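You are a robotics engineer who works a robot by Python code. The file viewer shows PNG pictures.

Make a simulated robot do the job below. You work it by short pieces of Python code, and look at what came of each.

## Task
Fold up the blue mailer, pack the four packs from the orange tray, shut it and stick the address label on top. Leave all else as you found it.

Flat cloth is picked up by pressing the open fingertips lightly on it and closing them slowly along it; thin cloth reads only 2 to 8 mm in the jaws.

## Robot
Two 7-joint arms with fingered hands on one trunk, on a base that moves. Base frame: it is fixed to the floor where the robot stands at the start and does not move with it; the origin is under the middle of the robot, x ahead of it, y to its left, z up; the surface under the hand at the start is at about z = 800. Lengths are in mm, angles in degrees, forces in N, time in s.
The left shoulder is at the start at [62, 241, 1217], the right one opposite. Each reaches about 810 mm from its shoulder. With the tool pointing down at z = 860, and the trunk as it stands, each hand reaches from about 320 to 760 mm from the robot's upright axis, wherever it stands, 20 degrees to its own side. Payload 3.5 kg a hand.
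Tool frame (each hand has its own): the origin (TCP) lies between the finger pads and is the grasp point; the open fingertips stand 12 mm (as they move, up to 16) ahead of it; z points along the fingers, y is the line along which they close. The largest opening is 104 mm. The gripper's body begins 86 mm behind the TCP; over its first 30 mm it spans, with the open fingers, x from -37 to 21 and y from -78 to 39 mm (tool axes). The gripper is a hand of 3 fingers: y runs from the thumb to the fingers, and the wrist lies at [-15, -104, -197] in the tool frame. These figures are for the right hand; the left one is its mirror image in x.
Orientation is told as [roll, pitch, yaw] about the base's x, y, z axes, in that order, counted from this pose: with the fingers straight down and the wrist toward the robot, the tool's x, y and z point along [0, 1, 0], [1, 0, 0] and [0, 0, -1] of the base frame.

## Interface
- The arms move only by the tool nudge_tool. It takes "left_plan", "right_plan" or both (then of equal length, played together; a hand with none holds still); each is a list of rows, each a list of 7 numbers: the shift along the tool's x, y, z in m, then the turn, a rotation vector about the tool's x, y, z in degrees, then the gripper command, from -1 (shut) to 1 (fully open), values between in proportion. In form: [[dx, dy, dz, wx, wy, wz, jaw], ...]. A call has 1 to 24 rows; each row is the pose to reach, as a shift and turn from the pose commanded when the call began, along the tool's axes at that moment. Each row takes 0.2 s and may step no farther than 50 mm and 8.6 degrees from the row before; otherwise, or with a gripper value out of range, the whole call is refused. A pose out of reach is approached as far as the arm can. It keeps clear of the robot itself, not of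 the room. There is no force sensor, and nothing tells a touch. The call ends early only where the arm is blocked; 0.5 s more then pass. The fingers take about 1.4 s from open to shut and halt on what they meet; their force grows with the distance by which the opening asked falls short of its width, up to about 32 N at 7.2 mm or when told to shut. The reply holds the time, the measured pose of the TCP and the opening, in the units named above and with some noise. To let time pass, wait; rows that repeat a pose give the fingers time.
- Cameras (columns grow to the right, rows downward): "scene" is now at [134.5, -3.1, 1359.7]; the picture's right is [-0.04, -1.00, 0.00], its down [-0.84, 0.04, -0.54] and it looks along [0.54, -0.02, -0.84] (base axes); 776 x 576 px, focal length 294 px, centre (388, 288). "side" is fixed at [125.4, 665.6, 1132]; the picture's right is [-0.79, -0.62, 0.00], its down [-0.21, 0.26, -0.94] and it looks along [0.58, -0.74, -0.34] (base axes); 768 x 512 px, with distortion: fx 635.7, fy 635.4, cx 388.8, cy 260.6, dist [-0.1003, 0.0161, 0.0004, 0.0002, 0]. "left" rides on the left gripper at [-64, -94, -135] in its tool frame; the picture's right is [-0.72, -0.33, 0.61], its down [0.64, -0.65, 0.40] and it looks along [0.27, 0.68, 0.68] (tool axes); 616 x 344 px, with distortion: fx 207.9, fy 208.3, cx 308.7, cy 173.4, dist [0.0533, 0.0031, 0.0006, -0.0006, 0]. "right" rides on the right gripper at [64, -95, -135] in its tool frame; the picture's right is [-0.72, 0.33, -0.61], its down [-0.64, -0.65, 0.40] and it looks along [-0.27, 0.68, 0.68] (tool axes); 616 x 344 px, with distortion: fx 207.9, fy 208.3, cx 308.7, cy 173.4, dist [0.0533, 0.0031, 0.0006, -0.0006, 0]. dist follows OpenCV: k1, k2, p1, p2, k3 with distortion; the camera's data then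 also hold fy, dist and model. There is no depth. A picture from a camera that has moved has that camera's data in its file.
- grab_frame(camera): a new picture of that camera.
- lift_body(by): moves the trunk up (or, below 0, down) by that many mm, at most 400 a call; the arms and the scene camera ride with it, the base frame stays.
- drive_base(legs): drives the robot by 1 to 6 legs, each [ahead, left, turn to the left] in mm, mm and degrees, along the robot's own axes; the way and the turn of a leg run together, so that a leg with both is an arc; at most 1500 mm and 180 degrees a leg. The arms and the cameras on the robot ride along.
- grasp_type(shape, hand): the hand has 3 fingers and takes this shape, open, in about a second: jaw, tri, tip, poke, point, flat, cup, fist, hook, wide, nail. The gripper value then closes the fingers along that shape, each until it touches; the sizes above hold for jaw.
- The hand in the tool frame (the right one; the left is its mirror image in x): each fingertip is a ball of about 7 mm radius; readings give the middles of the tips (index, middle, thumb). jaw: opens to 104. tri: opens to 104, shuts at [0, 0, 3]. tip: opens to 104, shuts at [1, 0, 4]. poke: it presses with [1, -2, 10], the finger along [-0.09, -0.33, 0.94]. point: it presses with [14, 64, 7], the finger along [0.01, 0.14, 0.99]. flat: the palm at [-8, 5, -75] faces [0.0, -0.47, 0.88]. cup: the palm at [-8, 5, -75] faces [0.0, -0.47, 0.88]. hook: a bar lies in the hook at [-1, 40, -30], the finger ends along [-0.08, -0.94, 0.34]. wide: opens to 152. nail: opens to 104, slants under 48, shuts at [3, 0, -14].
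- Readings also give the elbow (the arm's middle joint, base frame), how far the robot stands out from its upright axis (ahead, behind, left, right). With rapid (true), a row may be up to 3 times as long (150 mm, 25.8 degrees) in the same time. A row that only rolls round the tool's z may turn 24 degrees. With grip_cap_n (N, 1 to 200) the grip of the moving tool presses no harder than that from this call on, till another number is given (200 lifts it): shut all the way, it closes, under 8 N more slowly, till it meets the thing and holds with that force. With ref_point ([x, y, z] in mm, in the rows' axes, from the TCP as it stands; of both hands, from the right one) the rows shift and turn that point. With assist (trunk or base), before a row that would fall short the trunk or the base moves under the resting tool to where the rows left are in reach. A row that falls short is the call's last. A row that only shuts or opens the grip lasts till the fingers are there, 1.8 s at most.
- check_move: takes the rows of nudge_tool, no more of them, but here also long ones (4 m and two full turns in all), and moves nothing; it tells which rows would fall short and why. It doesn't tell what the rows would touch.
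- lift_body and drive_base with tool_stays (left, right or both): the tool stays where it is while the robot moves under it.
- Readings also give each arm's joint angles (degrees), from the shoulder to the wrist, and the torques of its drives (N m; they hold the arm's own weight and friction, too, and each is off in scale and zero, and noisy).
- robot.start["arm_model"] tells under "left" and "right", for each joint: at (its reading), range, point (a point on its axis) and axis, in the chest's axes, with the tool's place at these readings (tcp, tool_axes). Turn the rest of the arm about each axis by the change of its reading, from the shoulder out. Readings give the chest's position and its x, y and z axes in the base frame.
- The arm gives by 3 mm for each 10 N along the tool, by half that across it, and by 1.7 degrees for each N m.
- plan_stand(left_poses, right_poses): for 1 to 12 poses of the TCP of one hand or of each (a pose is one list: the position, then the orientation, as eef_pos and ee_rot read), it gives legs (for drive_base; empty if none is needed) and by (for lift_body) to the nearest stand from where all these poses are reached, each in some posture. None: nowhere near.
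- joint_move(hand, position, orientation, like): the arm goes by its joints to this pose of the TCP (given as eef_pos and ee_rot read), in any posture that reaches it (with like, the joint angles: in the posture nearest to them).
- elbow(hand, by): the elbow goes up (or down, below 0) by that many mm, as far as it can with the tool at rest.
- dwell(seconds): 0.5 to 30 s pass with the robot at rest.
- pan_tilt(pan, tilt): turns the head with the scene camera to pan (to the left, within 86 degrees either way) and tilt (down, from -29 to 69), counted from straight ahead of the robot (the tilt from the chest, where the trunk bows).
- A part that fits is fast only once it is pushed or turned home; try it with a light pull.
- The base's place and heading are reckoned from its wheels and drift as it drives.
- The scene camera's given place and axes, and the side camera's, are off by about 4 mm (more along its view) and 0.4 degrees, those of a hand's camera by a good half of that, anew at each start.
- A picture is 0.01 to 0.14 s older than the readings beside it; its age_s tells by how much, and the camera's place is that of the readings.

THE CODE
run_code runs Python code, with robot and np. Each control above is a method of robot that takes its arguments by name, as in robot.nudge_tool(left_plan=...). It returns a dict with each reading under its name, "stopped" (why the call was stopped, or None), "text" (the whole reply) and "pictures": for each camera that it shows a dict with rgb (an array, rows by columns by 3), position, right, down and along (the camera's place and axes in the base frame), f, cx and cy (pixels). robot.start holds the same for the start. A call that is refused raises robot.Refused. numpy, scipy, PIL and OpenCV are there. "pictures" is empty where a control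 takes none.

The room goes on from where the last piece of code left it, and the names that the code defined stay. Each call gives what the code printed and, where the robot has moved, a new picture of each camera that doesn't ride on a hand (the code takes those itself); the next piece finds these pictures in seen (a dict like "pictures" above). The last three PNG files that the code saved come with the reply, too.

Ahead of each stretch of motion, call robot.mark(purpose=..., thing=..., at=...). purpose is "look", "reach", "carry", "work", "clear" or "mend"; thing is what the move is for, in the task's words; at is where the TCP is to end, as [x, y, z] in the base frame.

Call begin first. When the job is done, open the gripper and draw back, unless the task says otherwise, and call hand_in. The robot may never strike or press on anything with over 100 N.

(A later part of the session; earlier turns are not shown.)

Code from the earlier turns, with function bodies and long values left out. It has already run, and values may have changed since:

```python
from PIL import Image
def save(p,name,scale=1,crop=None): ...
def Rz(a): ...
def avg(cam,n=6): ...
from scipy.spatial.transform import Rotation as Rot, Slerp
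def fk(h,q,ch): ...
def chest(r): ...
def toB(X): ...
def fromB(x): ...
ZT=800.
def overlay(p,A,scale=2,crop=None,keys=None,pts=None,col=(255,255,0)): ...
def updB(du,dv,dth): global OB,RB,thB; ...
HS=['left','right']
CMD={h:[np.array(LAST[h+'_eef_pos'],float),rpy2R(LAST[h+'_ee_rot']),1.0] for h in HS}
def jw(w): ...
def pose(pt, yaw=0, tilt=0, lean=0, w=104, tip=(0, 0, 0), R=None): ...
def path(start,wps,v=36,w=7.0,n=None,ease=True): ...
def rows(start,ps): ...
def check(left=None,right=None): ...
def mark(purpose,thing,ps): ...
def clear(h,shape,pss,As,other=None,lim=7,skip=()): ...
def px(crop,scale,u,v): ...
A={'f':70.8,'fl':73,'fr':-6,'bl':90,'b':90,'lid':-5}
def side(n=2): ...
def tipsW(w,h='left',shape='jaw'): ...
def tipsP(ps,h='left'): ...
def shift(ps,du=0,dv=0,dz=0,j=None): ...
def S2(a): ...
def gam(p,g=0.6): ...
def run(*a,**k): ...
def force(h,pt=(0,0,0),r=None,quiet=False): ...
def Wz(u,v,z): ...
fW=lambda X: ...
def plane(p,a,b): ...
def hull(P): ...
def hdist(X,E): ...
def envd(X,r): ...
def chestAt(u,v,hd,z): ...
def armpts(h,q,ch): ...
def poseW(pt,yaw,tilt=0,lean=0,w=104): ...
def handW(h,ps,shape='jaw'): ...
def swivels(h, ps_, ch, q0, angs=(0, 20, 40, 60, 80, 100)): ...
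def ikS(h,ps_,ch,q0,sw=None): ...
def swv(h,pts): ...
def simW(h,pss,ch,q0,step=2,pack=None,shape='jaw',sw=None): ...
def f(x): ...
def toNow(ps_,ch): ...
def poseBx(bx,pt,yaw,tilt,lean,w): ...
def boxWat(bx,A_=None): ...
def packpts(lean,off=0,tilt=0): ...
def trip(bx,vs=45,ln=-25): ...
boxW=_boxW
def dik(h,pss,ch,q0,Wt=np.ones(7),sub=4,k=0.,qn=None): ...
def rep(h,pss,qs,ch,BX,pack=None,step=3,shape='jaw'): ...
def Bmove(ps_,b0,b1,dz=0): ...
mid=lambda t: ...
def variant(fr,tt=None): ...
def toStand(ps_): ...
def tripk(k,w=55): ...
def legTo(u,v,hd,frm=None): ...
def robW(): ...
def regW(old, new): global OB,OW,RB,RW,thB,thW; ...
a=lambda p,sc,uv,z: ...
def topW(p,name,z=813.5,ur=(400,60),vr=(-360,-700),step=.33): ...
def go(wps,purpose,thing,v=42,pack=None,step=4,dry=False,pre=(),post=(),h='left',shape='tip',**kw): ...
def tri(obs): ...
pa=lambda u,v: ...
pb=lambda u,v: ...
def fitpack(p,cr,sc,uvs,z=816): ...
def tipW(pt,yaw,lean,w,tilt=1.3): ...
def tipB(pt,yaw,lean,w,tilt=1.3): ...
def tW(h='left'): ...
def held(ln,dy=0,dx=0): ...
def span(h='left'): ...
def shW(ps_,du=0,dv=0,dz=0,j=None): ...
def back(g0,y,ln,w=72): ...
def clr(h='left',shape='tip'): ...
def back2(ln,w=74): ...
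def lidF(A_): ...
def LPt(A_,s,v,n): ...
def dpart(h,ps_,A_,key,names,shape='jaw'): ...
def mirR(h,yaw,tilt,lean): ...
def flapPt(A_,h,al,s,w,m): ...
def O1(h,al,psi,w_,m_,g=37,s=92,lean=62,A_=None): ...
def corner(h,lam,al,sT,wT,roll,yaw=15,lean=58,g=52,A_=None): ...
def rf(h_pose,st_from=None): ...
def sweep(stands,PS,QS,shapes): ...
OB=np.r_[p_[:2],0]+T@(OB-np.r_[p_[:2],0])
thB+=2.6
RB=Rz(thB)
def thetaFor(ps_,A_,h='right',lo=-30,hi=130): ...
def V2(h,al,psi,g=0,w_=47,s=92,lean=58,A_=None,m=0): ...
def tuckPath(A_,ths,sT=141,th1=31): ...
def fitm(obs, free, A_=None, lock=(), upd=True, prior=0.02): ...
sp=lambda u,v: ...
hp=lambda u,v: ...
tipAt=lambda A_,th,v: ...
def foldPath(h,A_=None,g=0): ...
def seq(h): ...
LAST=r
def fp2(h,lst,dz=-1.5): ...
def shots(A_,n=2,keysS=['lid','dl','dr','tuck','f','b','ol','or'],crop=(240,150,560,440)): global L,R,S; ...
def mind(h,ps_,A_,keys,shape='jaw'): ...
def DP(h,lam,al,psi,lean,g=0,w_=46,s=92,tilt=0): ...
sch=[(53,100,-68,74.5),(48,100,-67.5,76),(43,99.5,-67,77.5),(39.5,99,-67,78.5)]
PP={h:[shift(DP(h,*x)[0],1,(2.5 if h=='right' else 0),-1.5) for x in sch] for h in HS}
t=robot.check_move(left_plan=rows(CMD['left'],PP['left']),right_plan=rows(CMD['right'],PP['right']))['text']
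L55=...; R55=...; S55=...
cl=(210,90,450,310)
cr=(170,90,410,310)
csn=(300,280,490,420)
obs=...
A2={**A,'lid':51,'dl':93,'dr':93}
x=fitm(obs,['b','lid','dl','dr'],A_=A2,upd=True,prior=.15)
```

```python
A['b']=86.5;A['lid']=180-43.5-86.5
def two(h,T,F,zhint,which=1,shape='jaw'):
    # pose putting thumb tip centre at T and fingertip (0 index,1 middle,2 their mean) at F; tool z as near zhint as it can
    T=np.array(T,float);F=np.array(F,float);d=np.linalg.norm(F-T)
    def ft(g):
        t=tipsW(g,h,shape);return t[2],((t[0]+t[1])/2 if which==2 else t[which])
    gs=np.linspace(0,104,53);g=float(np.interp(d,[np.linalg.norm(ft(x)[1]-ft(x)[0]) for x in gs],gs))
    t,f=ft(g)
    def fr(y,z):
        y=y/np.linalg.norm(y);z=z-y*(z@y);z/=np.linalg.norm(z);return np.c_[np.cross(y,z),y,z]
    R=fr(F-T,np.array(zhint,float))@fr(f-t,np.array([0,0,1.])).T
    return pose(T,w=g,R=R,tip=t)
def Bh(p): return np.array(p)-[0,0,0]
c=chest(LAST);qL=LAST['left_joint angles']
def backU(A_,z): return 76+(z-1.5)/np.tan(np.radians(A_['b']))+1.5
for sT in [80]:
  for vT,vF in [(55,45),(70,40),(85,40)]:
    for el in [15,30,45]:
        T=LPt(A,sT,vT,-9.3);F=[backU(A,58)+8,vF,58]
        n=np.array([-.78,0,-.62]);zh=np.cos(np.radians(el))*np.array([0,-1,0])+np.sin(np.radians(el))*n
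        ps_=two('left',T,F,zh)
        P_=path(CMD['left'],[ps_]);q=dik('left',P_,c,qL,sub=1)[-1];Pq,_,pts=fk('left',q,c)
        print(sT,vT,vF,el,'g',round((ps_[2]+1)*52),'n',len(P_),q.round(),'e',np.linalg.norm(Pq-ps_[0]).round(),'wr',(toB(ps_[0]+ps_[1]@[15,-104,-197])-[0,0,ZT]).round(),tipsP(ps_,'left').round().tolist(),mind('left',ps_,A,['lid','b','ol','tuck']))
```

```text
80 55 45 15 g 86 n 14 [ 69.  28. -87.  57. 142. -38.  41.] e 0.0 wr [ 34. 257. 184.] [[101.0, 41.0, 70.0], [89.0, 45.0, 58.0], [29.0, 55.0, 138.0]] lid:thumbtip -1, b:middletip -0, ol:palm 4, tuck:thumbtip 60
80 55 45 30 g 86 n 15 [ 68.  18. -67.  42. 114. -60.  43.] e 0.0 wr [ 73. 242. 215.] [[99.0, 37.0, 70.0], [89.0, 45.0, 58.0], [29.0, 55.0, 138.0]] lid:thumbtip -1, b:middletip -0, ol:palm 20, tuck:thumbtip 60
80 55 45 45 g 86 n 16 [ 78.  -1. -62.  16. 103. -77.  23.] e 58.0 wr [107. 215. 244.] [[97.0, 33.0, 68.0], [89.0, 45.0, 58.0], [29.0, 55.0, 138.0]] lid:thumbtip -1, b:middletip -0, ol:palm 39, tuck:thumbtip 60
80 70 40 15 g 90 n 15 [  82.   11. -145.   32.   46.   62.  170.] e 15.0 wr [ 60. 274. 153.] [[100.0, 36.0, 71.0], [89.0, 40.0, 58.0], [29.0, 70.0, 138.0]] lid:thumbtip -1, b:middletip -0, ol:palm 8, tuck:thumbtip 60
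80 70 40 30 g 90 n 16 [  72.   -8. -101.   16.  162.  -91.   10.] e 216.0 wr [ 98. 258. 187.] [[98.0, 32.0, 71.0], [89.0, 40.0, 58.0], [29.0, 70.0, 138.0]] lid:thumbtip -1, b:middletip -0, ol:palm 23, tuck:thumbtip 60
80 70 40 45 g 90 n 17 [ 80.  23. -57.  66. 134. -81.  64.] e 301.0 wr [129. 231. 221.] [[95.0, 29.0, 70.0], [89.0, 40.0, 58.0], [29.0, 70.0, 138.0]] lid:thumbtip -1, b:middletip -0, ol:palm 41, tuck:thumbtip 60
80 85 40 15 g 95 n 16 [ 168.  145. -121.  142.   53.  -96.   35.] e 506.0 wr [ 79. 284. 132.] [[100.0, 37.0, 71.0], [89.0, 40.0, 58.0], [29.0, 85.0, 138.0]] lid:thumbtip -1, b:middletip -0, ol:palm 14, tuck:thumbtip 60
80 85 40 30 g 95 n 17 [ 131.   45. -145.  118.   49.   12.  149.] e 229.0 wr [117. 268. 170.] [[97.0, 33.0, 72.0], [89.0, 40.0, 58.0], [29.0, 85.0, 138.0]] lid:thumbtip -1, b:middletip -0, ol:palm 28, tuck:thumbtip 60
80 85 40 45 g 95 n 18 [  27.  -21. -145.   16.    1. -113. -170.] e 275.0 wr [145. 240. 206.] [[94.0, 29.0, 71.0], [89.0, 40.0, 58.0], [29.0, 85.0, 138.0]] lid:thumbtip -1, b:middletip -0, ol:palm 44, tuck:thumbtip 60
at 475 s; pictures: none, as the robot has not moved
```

```python
print('shoulder B',[toB(fk(h,LAST[h+'_joint angles'],c)[2][0]).round() for h in HS])
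for sT in [75,90]:
  for vT,vF in [(45,45),(30,45),(20,50)]:
    for el in [25,35,45]:
        T=LPt(A,sT,vT,-9.3);F=[backU(A,60)+8,vF,60]
        n=np.array([-.78,0,-.62]);zh=np.cos(np.radians(el))*np.array([0,-1,0])+np.sin(np.radians(el))*n
        ps_=two('left',T,F,zh)
        P_=path(CMD['left'],[ps_]);q=dik('left',P_,c,qL,sub=1)[-1];Pq,_,pts=fk('left',q,c)
        print(sT,vT,vF,el,'g',round((ps_[2]+1)*52),'n',len(P_),q.round().astype(int),'e',np.linalg.norm(Pq-ps_[0]).round(),'wr',(toB(ps_[0]+ps_[1]@[15,-104,-197])-[0,0,ZT]).round().astype(int),mind('left',ps_,A,['lid','b','ol','dl']))
```

```text
shoulder B [array([-454.,  216., 1219.]), array([-476., -130., 1219.])]
75 45 45 25 g 79 n 14 [ 64  23 -65  56 104 -52  58] e 0.0 wr [ 49 235 218] lid:thumbtip -1, b:middletip -0, ol:palm 15, dl:palm 15
75 45 45 35 g 79 n 15 [ 67  16 -60  45  98 -64  51] e 0.0 wr [ 75 221 238] lid:thumbtip -1, b:middletip -0, ol:palm 28, dl:palm 26
75 45 45 45 g 79 n 16 [ 73   7 -58  28  92 -73  41] e 0.0 wr [ 98 201 255] lid:thumbtip -1, b:middletip -0, ol:palm 41, dl:middle 36
75 30 45 25 g 80 n 13 [ 59  22 -55  66  79 -57  78] e 0.0 wr [ 33 208 242] lid:thumbtip -1, b:middletip -0, ol:palm 15, dl:middle 13
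75 30 45 35 g 80 n 14 [ 63  15 -52  55  77 -68  68] e 0.0 wr [ 60 194 259] lid:thumbtip -1, b:middletip -0, ol:palm 28, dl:middle 24
75 30 45 45 g 80 n 15 [ 69   8 -51  41  74 -76  58] e 0.0 wr [ 85 175 274] lid:thumbtip -1, b:middletip -0, ol:palm 41, dl:middle 34
75 20 50 25 g 83 n 13 [ 55  18 -46  71  60 -67  89] e 0.0 wr [ 21 183 263] lid:thumbtip -1, b:middletip -0, ol:middle 17, dl:middle 11
75 20 50 35 g 83 n 14 [ 61  12 -45  61  60 -75  79] e 0.0 wr [ 49 168 279] lid:thumbtip -1, b:middletip -0, ol:middle 29, dl:middle 22
75 20 50 45 g 83 n 15 [ 67   5 -45  46  59 -82  68] e 0.0 wr [ 75 149 291] lid:thumbtip -1, b:middletip -0, ol:middle 39, dl:middle 32
90 45 45 25 g 94 n 14 [ 63  25 -64  61 101 -51  62] e 0.0 wr [ 42 234 225] lid:thumbtip -1, b:middletip -0, ol:palm 13, dl:middle 12
90 45 45 35 g 94 n 15 [ 66  18 -60  51  95 -63  56] e 0.0 wr [ 67 219 245] lid:thumbtip -1, b:middletip -0, ol:palm 26, dl:middle 23
90 45 45 45 g 94 n 16 [ 71  11 -57  39  89 -73  47] e 0.0 wr [ 89 200 263] lid:thumbtip -1, b:middletip -0, ol:palm 39, dl:middle 33
90 30 45 25 g 95 n 13 [ 59  23 -55  69  79 -56  79] e 0.0 wr [ 27 210 245] lid:thumbtip -1, b:middletip -0, ol:palm 15, dl:middle 11
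90 30 45 35 g 95 n 14 [ 63  17 -53  59  77 -67  70] e 0.0 wr [ 53 195 263] lid:thumbtip -1, b:middletip -0, ol:palm 28, dl:middle 22
90 30 45 45 g 95 n 15 [ 68  10 -51  47  74 -76  60] e 0.0 wr [ 77 176 279] lid:thumbtip -1, b:middletip -0, ol:middle 40, dl:middle 32
90 20 50 25 g 98 n 13 [ 55  20 -48  74  62 -65  89] e 0.0 wr [ 15 188 263] lid:thumbtip -1, b:middletip -0, ol:middle 17, dl:middle 10
90 20 50 35 g 98 n 14 [ 60  14 -46  64  62 -74  79] e 0.0 wr [ 43 173 280] lid:thumbtip -1, b:middletip -0, ol:middle 28, dl:middle 20
90 20 50 45 g 98 n 15 [ 66   8 -46  51  61 -81  69] e 0.0 wr [ 69 154 293] lid:thumbtip -1, b:middletip -0, ol:middle 38, dl:middle 30
at 475 s; pictures: none, as the robot has not moved
```

```python
def spanL(A_,gapT=0.5,gapF=1.5,sT=80,vT=34,vF=47,el=30,zF=60):
    T=LPt(A_,sT,vT,-8.8-gapT);F=[backU(A_,zF)+7+gapF,vF,zF]
    n=np.array([-.78,0,-.62]);zh=np.cos(np.radians(el))*np.array([0,-1,0])+np.sin(np.radians(el))*n
    return two('left',T,F,zh)
def mixR(a_,b_,t): return Rot.from_rotvec(t*Rot.from_matrix(b_[1]@a_[1].T).as_rotvec()).as_matrix()@a_[1]
def atB(pt,R_,g): return [fromB([pt[0],pt[1],pt[2]+ZT]),R_,jw(g)]
E=spanL(A);print(tipsP(E,'left'),(E[2]+1)*52,toB(E[0])-[0,0,ZT],toB(CMD['left'][0])-[0,0,ZT])
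l0=shift(CMD['left'],0,6.5,2);r0=shift(CMD['right'],0,-9,3)
l1=[l0[0],l0[1],jw(24)]
E1=shift(E,11,28,12,j=jw(98))
wps=[shift(l1,-30,3,5),atB((-78,135,116),mixR(l0,E,.08),28),atB((-62,185,135),mixR(l0,E,.32),45),atB((10,175,145),mixR(l0,E,.66),75),atB((62,125,122),mixR(l0,E,.92),96),E1,E]
PL_=[l0,l1]+path(l1,wps,v=36)
print(len(PL_))
A3={**A,'dl':89}
clear('left','jaw',PL_,A3,other=('right','jaw',r0),lim=9)
Q_=dik('left',PL_,c,qL,sub=2);rep('left',PL_,Q_,c,boxW(),step=2)
check(left=PL_)
```

```text
[[100.8  38.2  70.1]
 [ 89.6  47.   60. ]
 [ 29.   34.  138.2]] 84.92826337938416 [ 64.14996377  40.01474821 103.21714173] [-23.40887831 103.22879777  98.97655601]
18
0 dl:indextip -4, ol:middletip 3, il:middletip 3
1 dl:indextip 7, ol:middletip 5, il:middletip 9
2 dl:indextip 8, ol:middletip 7
17 b:middletip 2, lid:thumbtip 1
0 [ 16 308 901] [ 13  13 -54 103 -66 -75 164] e 0 sw 19 arm box 103 hand box -4
2 [ -2 303 903] [ 11  14 -55 106 -67 -77 164] e 0 sw 17 arm box 120 hand box 6
4 [-47 328 921] [  5  28 -52 126 -53 -74 155] e 0 sw 26 arm box 162 hand box 35
6 [-47 366 933] [  9  44 -44 135 -25 -66 150] e 0 sw 51 arm box 179 hand box 53
8 [-22 373 940] [ 20  53 -42 132   4 -58 142] e 0 sw 64 arm box 179 hand box 49
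10 [ 16 379 945] [ 37  55 -47 119  35 -49 125] e 0 sw 70 arm box 179 hand box 39
12 [ 55 375 938] [ 51  49 -54 100  65 -49  98] e 0 sw 70 arm box 172 hand box 26
14 [ 94 346 922] [ 59  35 -56  76  83 -57  75] e 0 sw 64 arm box 150 hand box 10
16 [124 285 911] [ 64  22 -58  60  86 -61  69] e 0 sw 59 arm box 106 hand box 12
17 [120 268 903] [ 63  21 -59  61  84 -59  72] e 0 sw 59 arm box 88 hand box 1
left 18 ['every row is in reach']
at 475 s; pictures: scene, side
```

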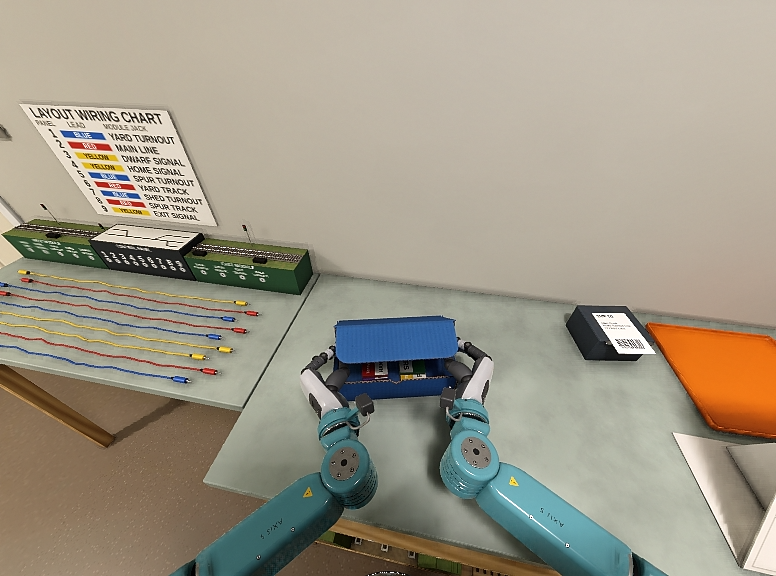

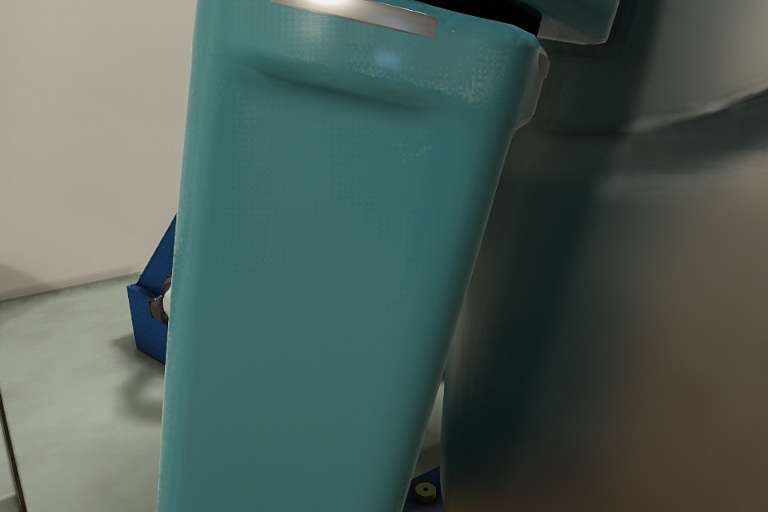

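```python
E=spanL(A,gapT=1.5,gapF=2.5);E1=shift(E,11,28,12,j=jw(99))
wps=[shift(l1,-30,3,5),atB((-78,135,116),mixR(l0,E,.08),28),atB((-62,185,135),mixR(l0,E,.32),45),atB((10,177,147),mixR(l0,E,.66),78),atB((62,127,125),mixR(l0,E,.92),98),E1,E]
PL_=[l0,l1]+path(l1,wps,v=36)
mark('reach','back of the mailer, to steady it',PL_)
r=run(left=PL_,right=[r0])
S56,L56,R56=avg('scene',6),avg('left',4),avg('right',4)
csn=(270,260,490,420)
Image.fromarray(overlay(gam(S56,.7),A,scale=4,crop=csn,keys=['lid','tuck','f','ol','or'])).save('a.png')
Image.fromarray(overlay(gam(L56,.6),A,scale=2,keys=['lid','dl','ol','b','tuck'])).save('b.png')
Image.fromarray(overlay(gam(R56,.55),A,scale=2,keys=['lid','dr','ir','f','tuck'])).save('c.png')
for h in HS: force(h);print(h,span(h))
```

```text
["left joints allow a turn about the tool's z of: [70.0, -40.0]", "right joints allow a turn about the tool's z of: [110.0, -280.0]"]
t 480.0
left tcp [ 65.7  39.8 103.6] err [ 0.7 -0.2  0. ] rot [ 0.1 -0.1 -0. ] w 91.1 tips [[99.2, 36.2, 70.4], [91.5, 45.7, 59.9], [30.6, 32.9, 139.6]] q [62.0, 20.0, -57.0, 61.0, 83.0, -60.0, 71.0]
right tcp [ -20.6 -110.9  103.9] err [ 1.2 -0.4  1.9] rot [ 0.1 -0.3  0.2] w 0.1 tips [[-14.6, -111.6, 108.0], [-18.3, -114.2, 91.7], [-22.0, -101.3, 103.1]] q [13.0, 23.0, -50.0, 107.0, -59.0, -64.0, 165.0]
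left F on hand [1. 0. 1.] res [-1.5  0.4  1.7  1.2 -0.2  0.2  0.1]
left 84.02661175289543
right F on hand [1. 1. 4.] res [ 0.1  0.9 -0.   0.7  0.4  0.2  0. ]
right 0.0919093581439121
at 480 s; pictures: scene, side, a.png, b.png, c.png
```

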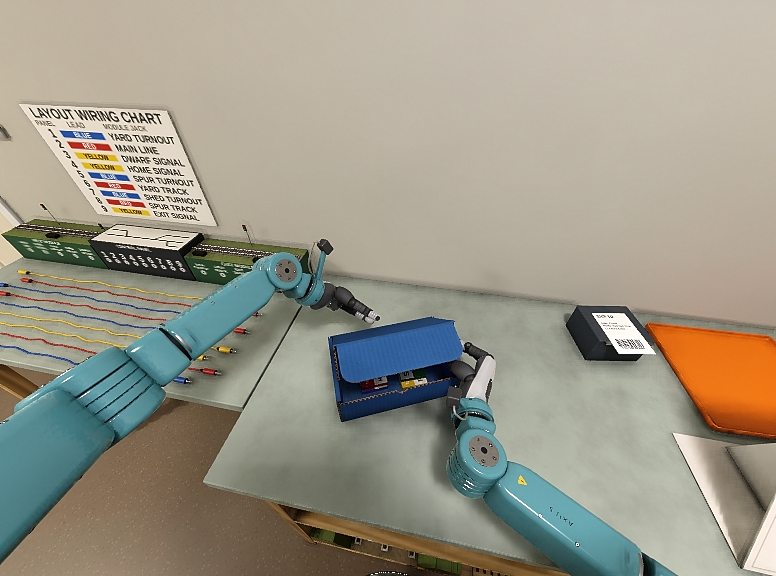

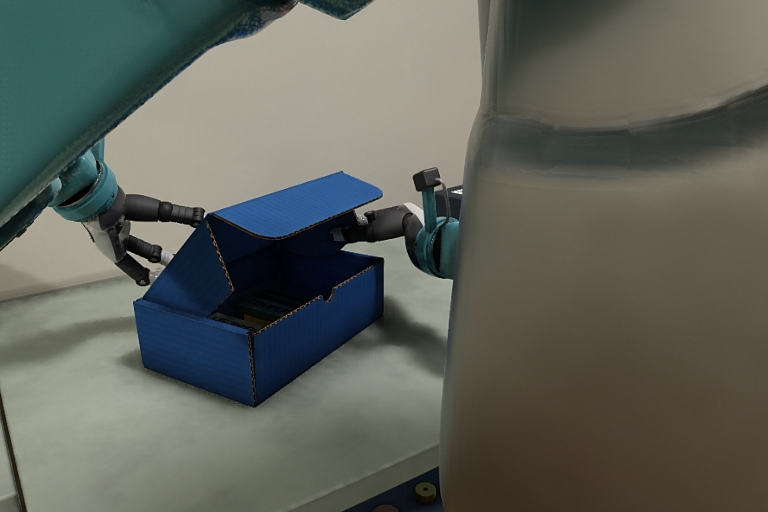

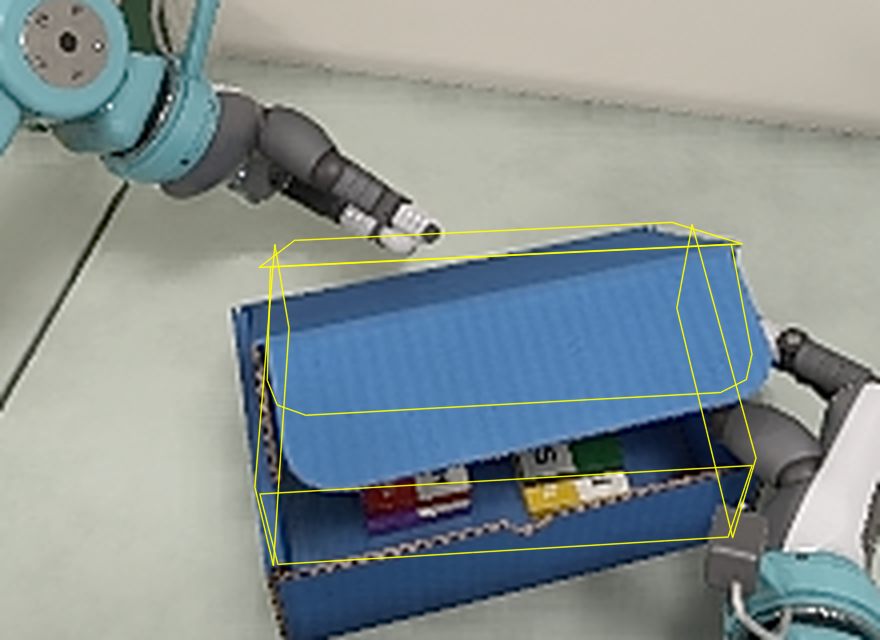

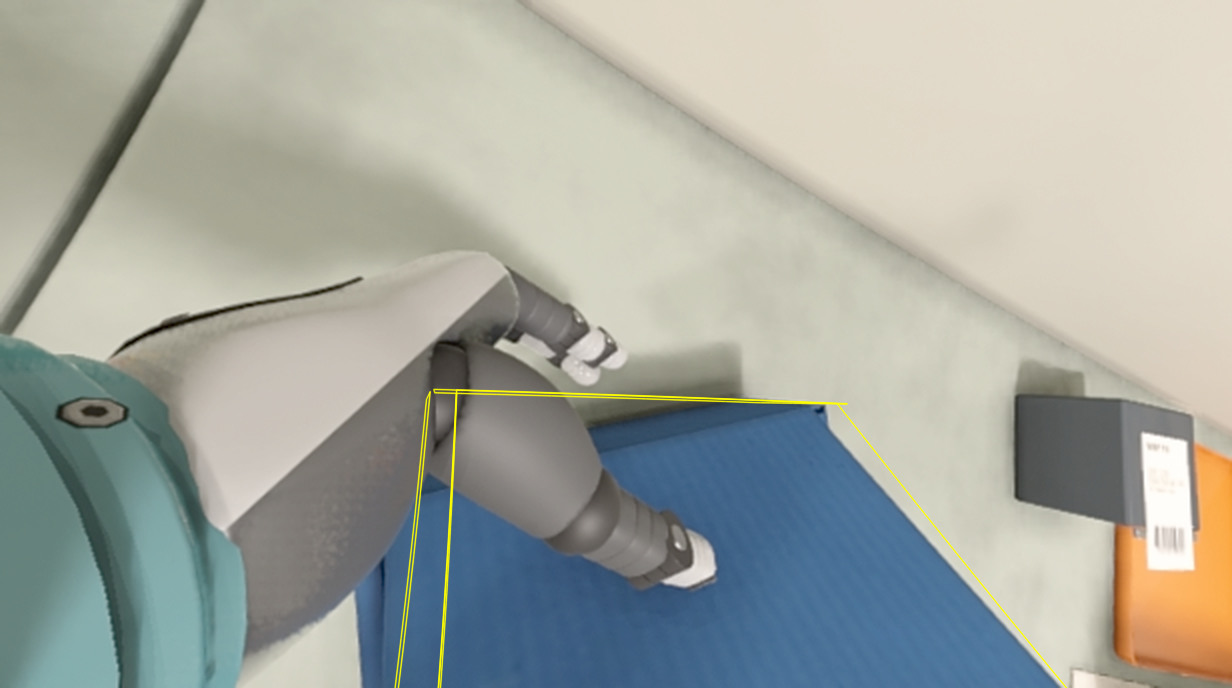

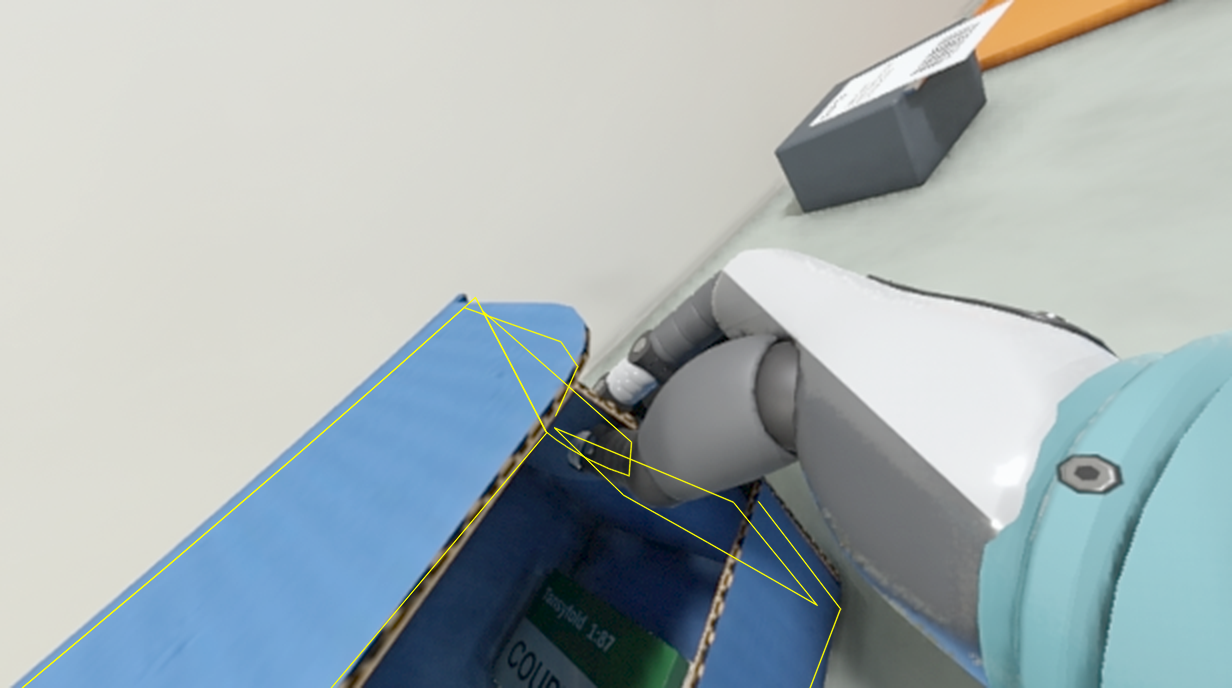

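```python
obs=[(S56,px(csn,4,255,347),'lid',2),(S56,px(csn,4,737,246),'lid',1),(S56,px(csn,4,234,309),(76.5,121,78)),(S56,px(csn,4,652,227),(76.5,-121,78)),
     (S56,px(csn,4,275,578),(-78,120,77)),(S56,px(csn,4,752,467),(-78,-120,77)),(S56,(342.5,421.5),(-77.5,121,0)),
     (R56,(464/2,296/2),'lid',1),(R56,(760/2,480/2),(-77,-120,78)),(L56,(826/2,407/2),(80,-110,77))]
A2=dict(A)
x=fitm(obs,['b','lid'],A_=A2,upd=True,prior=.03)
SD56=side(3)
Image.fromarray(overlay(gam(S56,.7),A2,scale=4,crop=csn,keys=['lid','tuck','f','ol','or'])).save('a.png')
Image.fromarray(overlay(gam(L56,.6),A2,scale=2,keys=['lid','dl','ol','b','tuck'])).save('b.png')
save(gam(SD56,.7),'c.png',3,(90,140,470,420))
```

```text
[-22.5   6.8  10.3] {'b': 89.8, 'lid': 45.4} res [-0.9, -1.1, 0.3, 0.4, 0.0, 0.1, 1.0, 0.6, -1.5, -0.4, 3.6, -1.4, -1.7, 0.8, 0.2, -0.1, -0.5, -1.1, -8.3, 1.3]
B [646.3 228.8   0. ] 8.41
at 480 s; pictures: a.png, b.png, c.png
```

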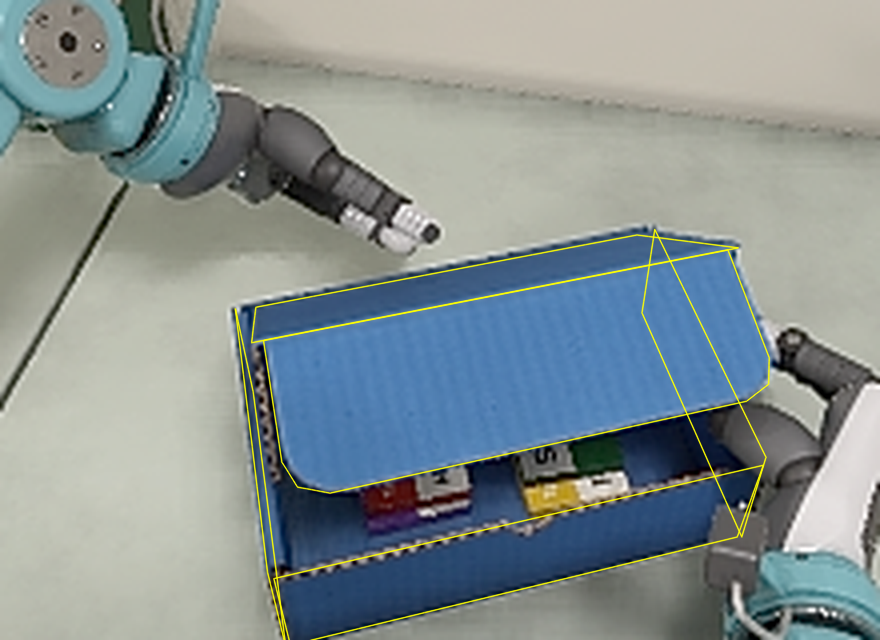

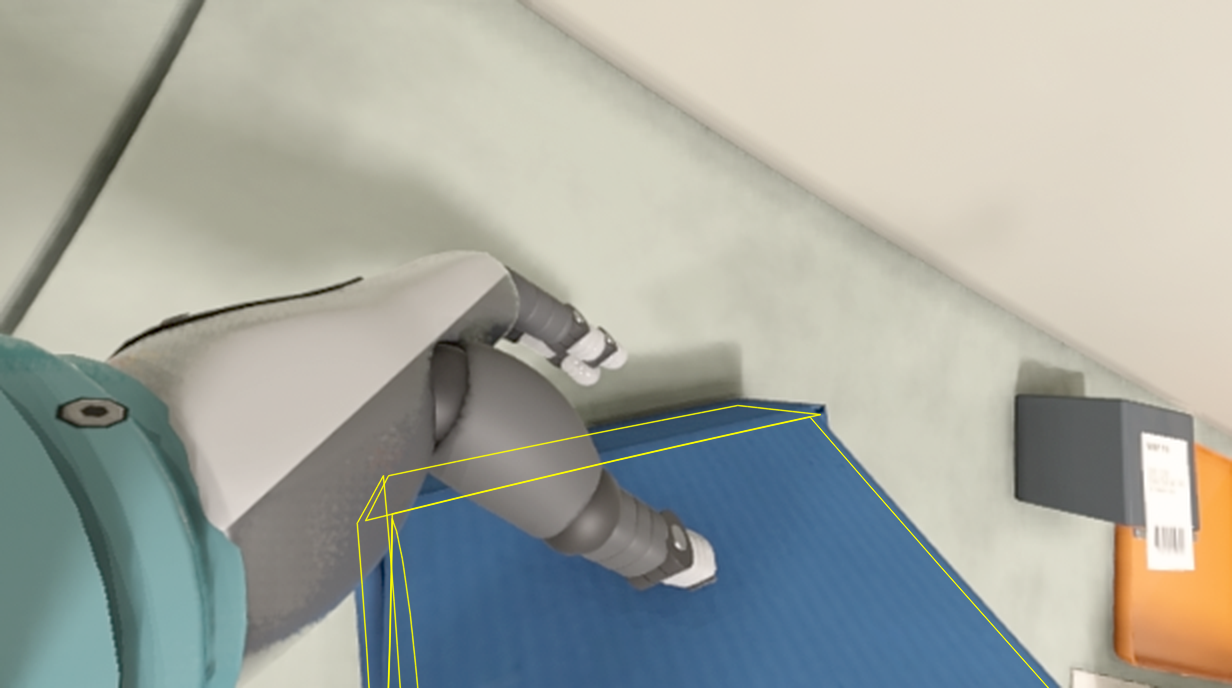

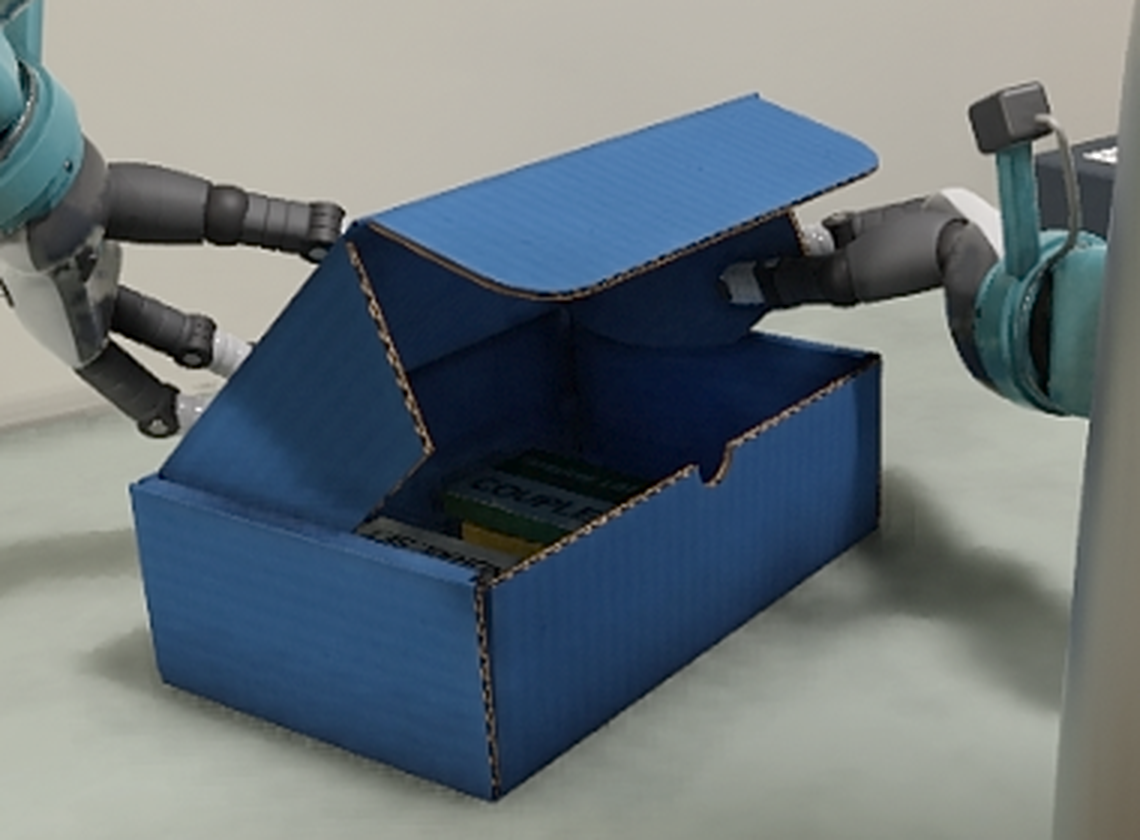

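```python
cd=(90,140,470,420)
so=[(SD56,px(cd,3,*uv),*rest) for uv,*rest in [((130,483),(76.5,121.8,78)),((163,680),(76.5,121.8,0)),((495,800),(-77.5,120,0)),((482,583),(-77.5,120,77.5)),((880,355),(-77.5,-120,77)),((880,527),(-77.5,-120,0)),
   ((355,227),'lid',2),((757,98),'lid',1),((163,473),'lid',3),((430,452),'dl',6),((352,245),'dl',7),((575,297),'tuck',4),((862,175),'tuck',3)]]
A2=dict(A);A2['lid']=47
x=fitm(so,['b','lid','tuck','dl'],A_=A2,upd=False,prior=.01)
A2.update(dict(zip(['b','lid','tuck','dl'],x[3:])));print('lam',180-A2['b']-A2['lid'])
obs=[(S56,px(csn,4,255,347),'lid',2),(S56,px(csn,4,737,246),'lid',1),(S56,px(csn,4,234,309),(76.5,121,78)),(S56,px(csn,4,652,227),(76.5,-121,78)),
     (S56,px(csn,4,275,578),(-78,120,77)),(S56,(342.5,421.5),(-77.5,121,0)),(R56,(464/2,296/2),'lid',1),(L56,(825/2,407/2),'lid',1)]
x=fitm(obs,[],A_=A2,upd=False,prior=.01)
x=fitm(obs,['lid'],A_=A2,upd=False,prior=.01)
```

```text
[-3.9 -0.3  0.9] {'b': 85.1, 'lid': 53.1, 'tuck': 58.1, 'dl': 91.6} res [-1.1, -1.9, -1.5, 0.9, 2.2, 0.8, -0.1, -1.9, 0.5, -3.0, 0.7, -1.4, -0.5, -0.0, 0.3, -1.4, -6.2, -2.2, 0.3, 0.8, -3.8, -1.1, 0.8, 1.5, 4.9, -0.8]
lam 41.83794835213341
[ 9.4 -1.5  4.1] {} res [1.7, -0.5, -2.4, -4.9, -1.7, 0.2, -3.4, -4.6, 2.6, -1.9, 2.0, -0.6, 0.1, 8.5, 133.8, 145.7]
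[43.7 16.4 14.4] {'lid': 66.5} res [1.2, 11.6, -16.5, -6.9, -15.1, -1.1, -24.3, -17.4, 1.2, -9.5, 0.6, -7.8, 0.4, 48.2, 64.8, 78.3]
at 480 s; pictures: none, as the robot has not moved
```

```python
A2=dict(A);A2['lid']=47;A2['b']=89
x=fitm(so[:11],['b','lid','dl'],A_=A2,upd=False,prior=.01)
A2.update(dict(zip(['b','lid','dl'],x[3:])));print('lam',180-A2['b']-A2['lid'])
def withB(dx,fn):
    global OB,RB,thB
    sv_=(OB.copy(),RB.copy(),thB);OB=OB+RB@[dx[0],dx[1],0];thB=thB+dx[2];RB=Rz(thB)
    try: return fn()
    finally: OB,RB,thB=sv_
A2['tuck']=59
Image.fromarray(withB(x[:3],lambda:overlay(gam(SD56,.7),A2,scale=3,crop=cd,keys=['lid','tuck','f','ol','dl']))).save('c.png')
obs[-1]=(L56,(825/2,407/2),'lid',0)
x=fitm(obs,[],A_=A2,upd=False,prior=.01)
x=fitm(obs,['lid'],A_=A2,upd=False,prior=.01)
```

```text
[-4.4  0.3  0.8] {'b': 86.7, 'lid': 51.4, 'dl': 90.0} res [-1.3, -1.6, -1.7, 1.3, 2.1, 1.3, -0.2, -1.5, 0.6, -2.8, 0.8, -1.1, 0.8, 0.0, 1.6, -1.5, -5.0, -1.6, 0.5, 1.7, -2.6, -1.0]
lam 41.98972738877195
[ 1.6 -1.5  0.6] {} res [0.7, 0.9, 0.4, 1.6, 0.4, -0.1, 0.8, -0.3, -0.3, -0.9, -0.6, 0.3, 7.4, 5.1, -8.4, -1.4]
[-0.  -1.6  0.5] {'lid': 48.9} res [0.2, -2.1, 0.2, -1.2, 0.5, 0.4, 1.2, 0.2, -0.1, -0.1, -0.5, 1.0, 0.6, 0.5, -8.1, 0.1]
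at 480 s; pictures: c.png
```

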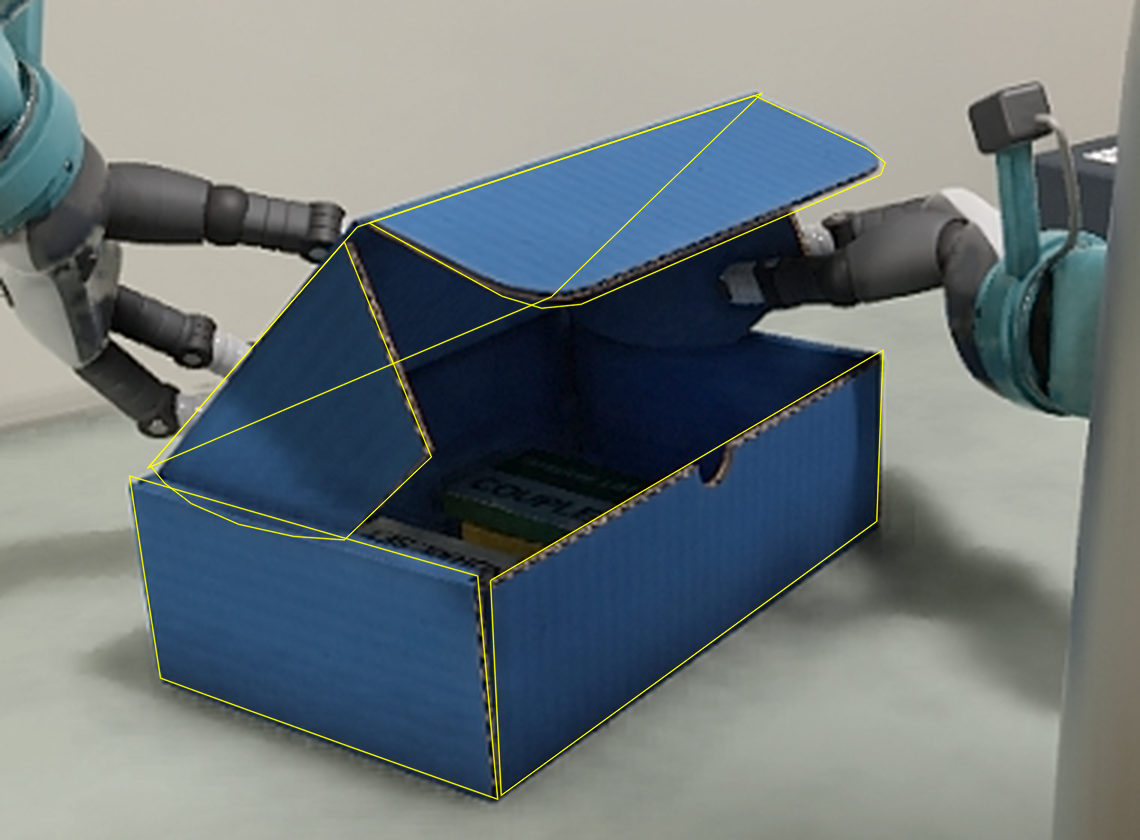

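```python
updB(1.0,-1.5,.5);A.update(b=88,lid=180-43-88,tuck=58,dl=89,dr=89)
def AL(lam,th=None,A_=None):
    A_={**(A_ or A)};A_['lid']=180-lam-A_['b']
    if th is not None: A_['tuck']=th
    return A_
def tk(A_,t,v,m=8.8):
    a=np.radians(A_['tuck']);return LPt(A_,149+t*np.cos(a)+m*np.sin(a),v,t*np.sin(a)-m*np.cos(a))
def tuckP(lam,th,t=48,v=10,lean=30,thE=106,sF=120,m=8.8,gapF=0):
    AE=AL(lam,thE);T=tk(AE,t,v);F=LPt(AE,sF,v-9.5,-8.5-gapF)
    y=(F-T)*[1,0,1];y/=np.linalg.norm(y);z=np.array([y[2],0,-y[0]])
    ps_=two('right',T,F,np.cos(np.radians(lean))*z+np.sin(np.radians(lean))*np.array([0,1,0]))
    return shift(ps_,*(tk(AL(lam,th),t,v,m)-T))
EL=spanL(A,gapT=1.5,gapF=2,vT=38,vF=47)
PL_=path(CMD['left'],[EL],v=14)
clear('left','jaw',PL_,A,lim=8)
T0=tuckP(43,58,m=20);print((T0[2]+1)*52,tipsP(T0,'right').tolist(),toB(T0[0])-[0,0,ZT],toB(CMD['right'][0])-[0,0,ZT],tipsP(CMD['right'],'right').tolist())
r1=[CMD['right'][0],CMD['right'][1],jw(24)];g0=(T0[2]+1)*52
wps=[shift(r1,-30,-3,5),atB((-80,-135,116),mixR(r1,T0,.1),28),atB((-92,-172,142),mixR(r1,T0,.35),36),atB((-92,-135,190),mixR(r1,T0,.68),g0),shift(T0,-10,-45,16),T0]
PR_=[r1]+path(r1,wps,v=36);print(len(PR_))
clear('right','jaw',PR_,A,other=('left','jaw',EL),lim=9)
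c=chest(LAST);Q_=dik('right',PR_,c,LAST['right_joint angles'],sub=2);rep('right',PR_,Q_,c,boxW(),step=2)
sc=[(43,65),(43,74),(42,83),(41,92),(39,100),(36,106),(32,106),(28,106),(24,105),(21,103)]
PT=[tuckP(l,t_) for l,t_ in sc]
for (l,t_),p_ in zip(sc,PT): print(l,t_,mind('right',p_,AL(l,t_),['lid','tuck','f']),tipAt(AL(l,t_),t_,0).round())
clear('right','jaw',PT,[AL(*x) for x in sc],other=('left','jaw',EL),lim=9,skip=('lid','tuck'))
rep('right',PT,dik('right',PT,c,Q_[-1],sub=2),c,boxW(),step=3)
check(right=PR_+PT)
```

```text
B [647.5 227.5   0. ] 8.91
2 b:middletip 7, lid:thumbtip 5
3 b:middletip 2, lid:thumbtip 2
46.677747144261915 [[-29.4, 15.8, 217.3], [-25.3, 0.5, 210.2], [-81.9, 10.0, 185.0]] [-55.81473658   8.74245695 202.51879911] [ -22.18440923 -113.88879102  101.97655601] [[-15.7, -119.6, 107.1], [-19.0, -120.3, 90.4], [-21.1, -105.4, 101.4]]
16
0 dr:thumbtip 8, or:middletip 9
1 dr:thumbtip 7
0 [ 84  99 902] [ 13  22 -50 107 -59 -64 164] e 0 sw 30 arm box 91 hand box 8
2 [ 47  65 912] [  7  32 -51 118 -60 -64 163] e 0 sw 35 arm box 140 hand box 13
4 [ 48  28 928] [  7  47 -49 124 -56 -56 161] e 0 sw 59 arm board 135 hand box 43
6 [ 49  15 948] [  9  59 -49 128 -52 -47 157] e 0 sw 77 arm board 124 hand box 49
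8 [ 40  30 974] [ 17  66 -51 133 -43 -41 145] e 0 sw 83 arm board 122 hand box 33
10 [ 30  57 996] [ 29  68 -57 136 -27 -36 125] e 0 sw 84 arm board 119 hand box 22
12 [  18  111 1015] [ 49  61 -68 137  -4 -39 100] e 0 sw 79 arm board 97 hand box 28
14 [   1  173 1011] [ 57  49 -74 134   3 -47  89] e 0 sw 74 arm board 66 hand box 20
15 [  -4  190 1003] [ 56  45 -75 132   1 -49  89] e 0 sw 71 arm board 66 hand box 11
43 65 lid:middletip 8, tuck:thumbtip -1, f:thumbtip 82 [-93.   0. 153.]
43 74 lid:middletip 4, tuck:thumbtip -1, f:thumbtip 74 [-89.   0. 143.]
42 83 lid:middletip 1, tuck:thumbtip -1, f:thumbtip 65 [-83.   0. 132.]
41 92 lid:middletip -1, tuck:thumbtip -1, f:thumbtip 56 [-77.   0. 121.]
39 100 lid:middletip -2, tuck:thumbtip -1, f:thumbtip 47 [-70.   0. 111.]
36 106 lid:middletip -1, tuck:thumbtip -1, f:thumbtip 37 [-65.   0. 100.]
32 106 lid:middletip -1, tuck:thumbtip -1, f:thumbtip 27 [-66.   0.  90.]
28 106 lid:middletip -1, tuck:thumbtip -1, f:thumbtip 16 [-67.   0.  80.]
24 105 lid:middletip -1, tuck:thumbtip -1, f:thumbtip 5 [-68.   0.  70.]
21 103 lid:middletip -1, tuck:thumbtip -1, f:thumbtip -2 [-70.   0.  63.]
8 f:thumbtip 7
9 f:thumbtip -1
0 [  0 192 986] [ 54  44 -76 129  -2 -47  90] e 0 sw 71 arm board 67 hand box -6
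3 [  5 195 961] [ 49  43 -75 125 -10 -42  92] e 0 sw 69 arm board 70 hand box -10
6 [  4 194 934] [ 36  41 -70 120 -33 -33  98] e 0 sw 62 arm board 82 hand box -8
9 [ -6 189 910] [ 16  34 -55 112 -74 -19 119] e 0 sw 47 arm box 106 hand box -11
right 26 ['every row is in reach']
at 480 s; pictures: scene, side
```

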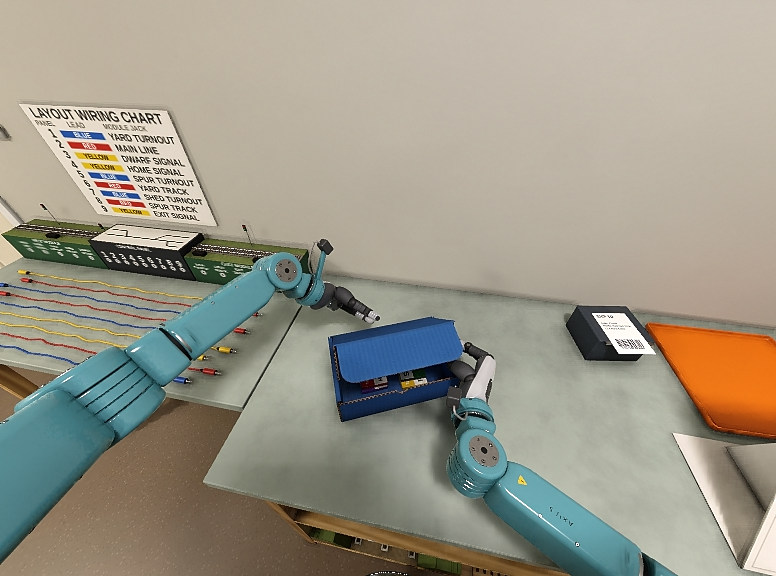

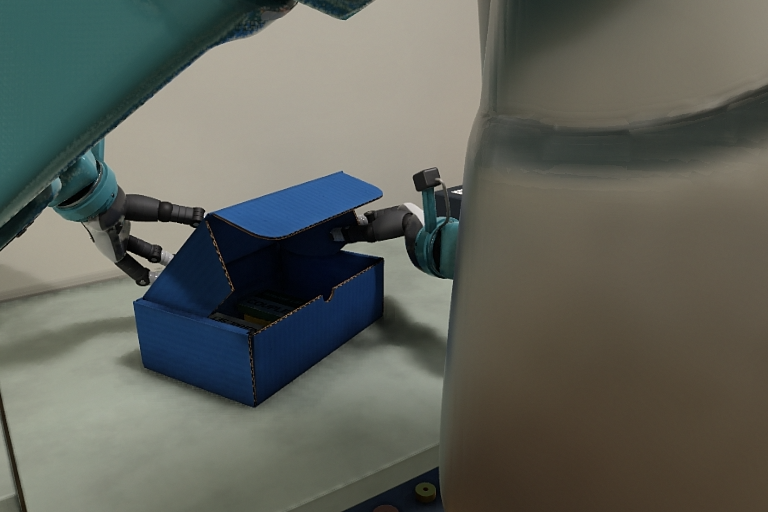

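```python
T0=tuckP(43,58,t=43,m=21,sF=118);g0=(T0[2]+1)*52;print(g0)
wps=[shift(r1,-30,-3,5),atB((-80,-135,116),mixR(r1,T0,.1),28),atB((-92,-172,142),mixR(r1,T0,.35),36),atB((-92,-135,192),mixR(r1,T0,.68),g0),shift(T0,-10,-45,16),T0]
PR_=[r1]+path(r1,wps,v=36)
mark('reach','back of the mailer, to steady it',PL_)
r=run(left=PL_,quiet=True)
mark('reach','tuck flap of the lid',PR_)
r=run(right=PR_)
S57,L57,R57,SD57=avg('scene',6),avg('left',4),avg('right',4),side(3)
Image.fromarray(overlay(gam(S57,.7),A,scale=4,crop=csn,keys=['lid','tuck','f','ol','or'])).save('a.png')
Image.fromarray(overlay(gam(L57,.6),A,scale=2,keys=['lid','dl','ol','b','tuck'])).save('b.png')
Image.fromarray(overlay(gam(R57,.6),A,scale=2,keys=['lid','or','ol','f','tuck'])).save('c.png')
for h in HS: force(h);print(h,span(h))
```

```text
43.77339854877042
["left joints allow a turn about the tool's z of: [40.0, -70.0]"]
["right joints allow a turn about the tool's z of: [110.0, -320.0]"]
t 486.4
left tcp [ 66.   41.4 102.4] err [ 3.3 -0.6 -1. ] rot [-0.   0.1  0.2] w 84.6 tips [[103.4, 37.4, 68.7], [92.0, 45.2, 58.6], [29.4, 36.4, 138.0]] q [56.0, 32.0, -60.0, 83.0, 75.0, -52.0, 93.0]
right tcp [-49.3   9.3 201.3] err [ 2.   0.6 -0.7] rot [0.3 0.2 0.2] w 43.1 tips [[-22.8, 16.7, 213.5], [-19.5, 2.1, 204.3], [-75.0, 10.5, 185.6]] q [60.0, 44.0, -75.0, 130.0, 10.0, -50.0, 87.0]
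left F on hand [ 2. -1.  0.] res [-1.5 -0.   1.6  0.8 -0.3  0.1  0. ]
left 87.88387445743037
right F on hand [ 3.  3. -1.] res [-0.1  0.2  0.2 -0.2  0.1  0.2 -0. ]
right 45.9899991595226
at 486 s; pictures: scene, side, a.png, b.png, c.png
```

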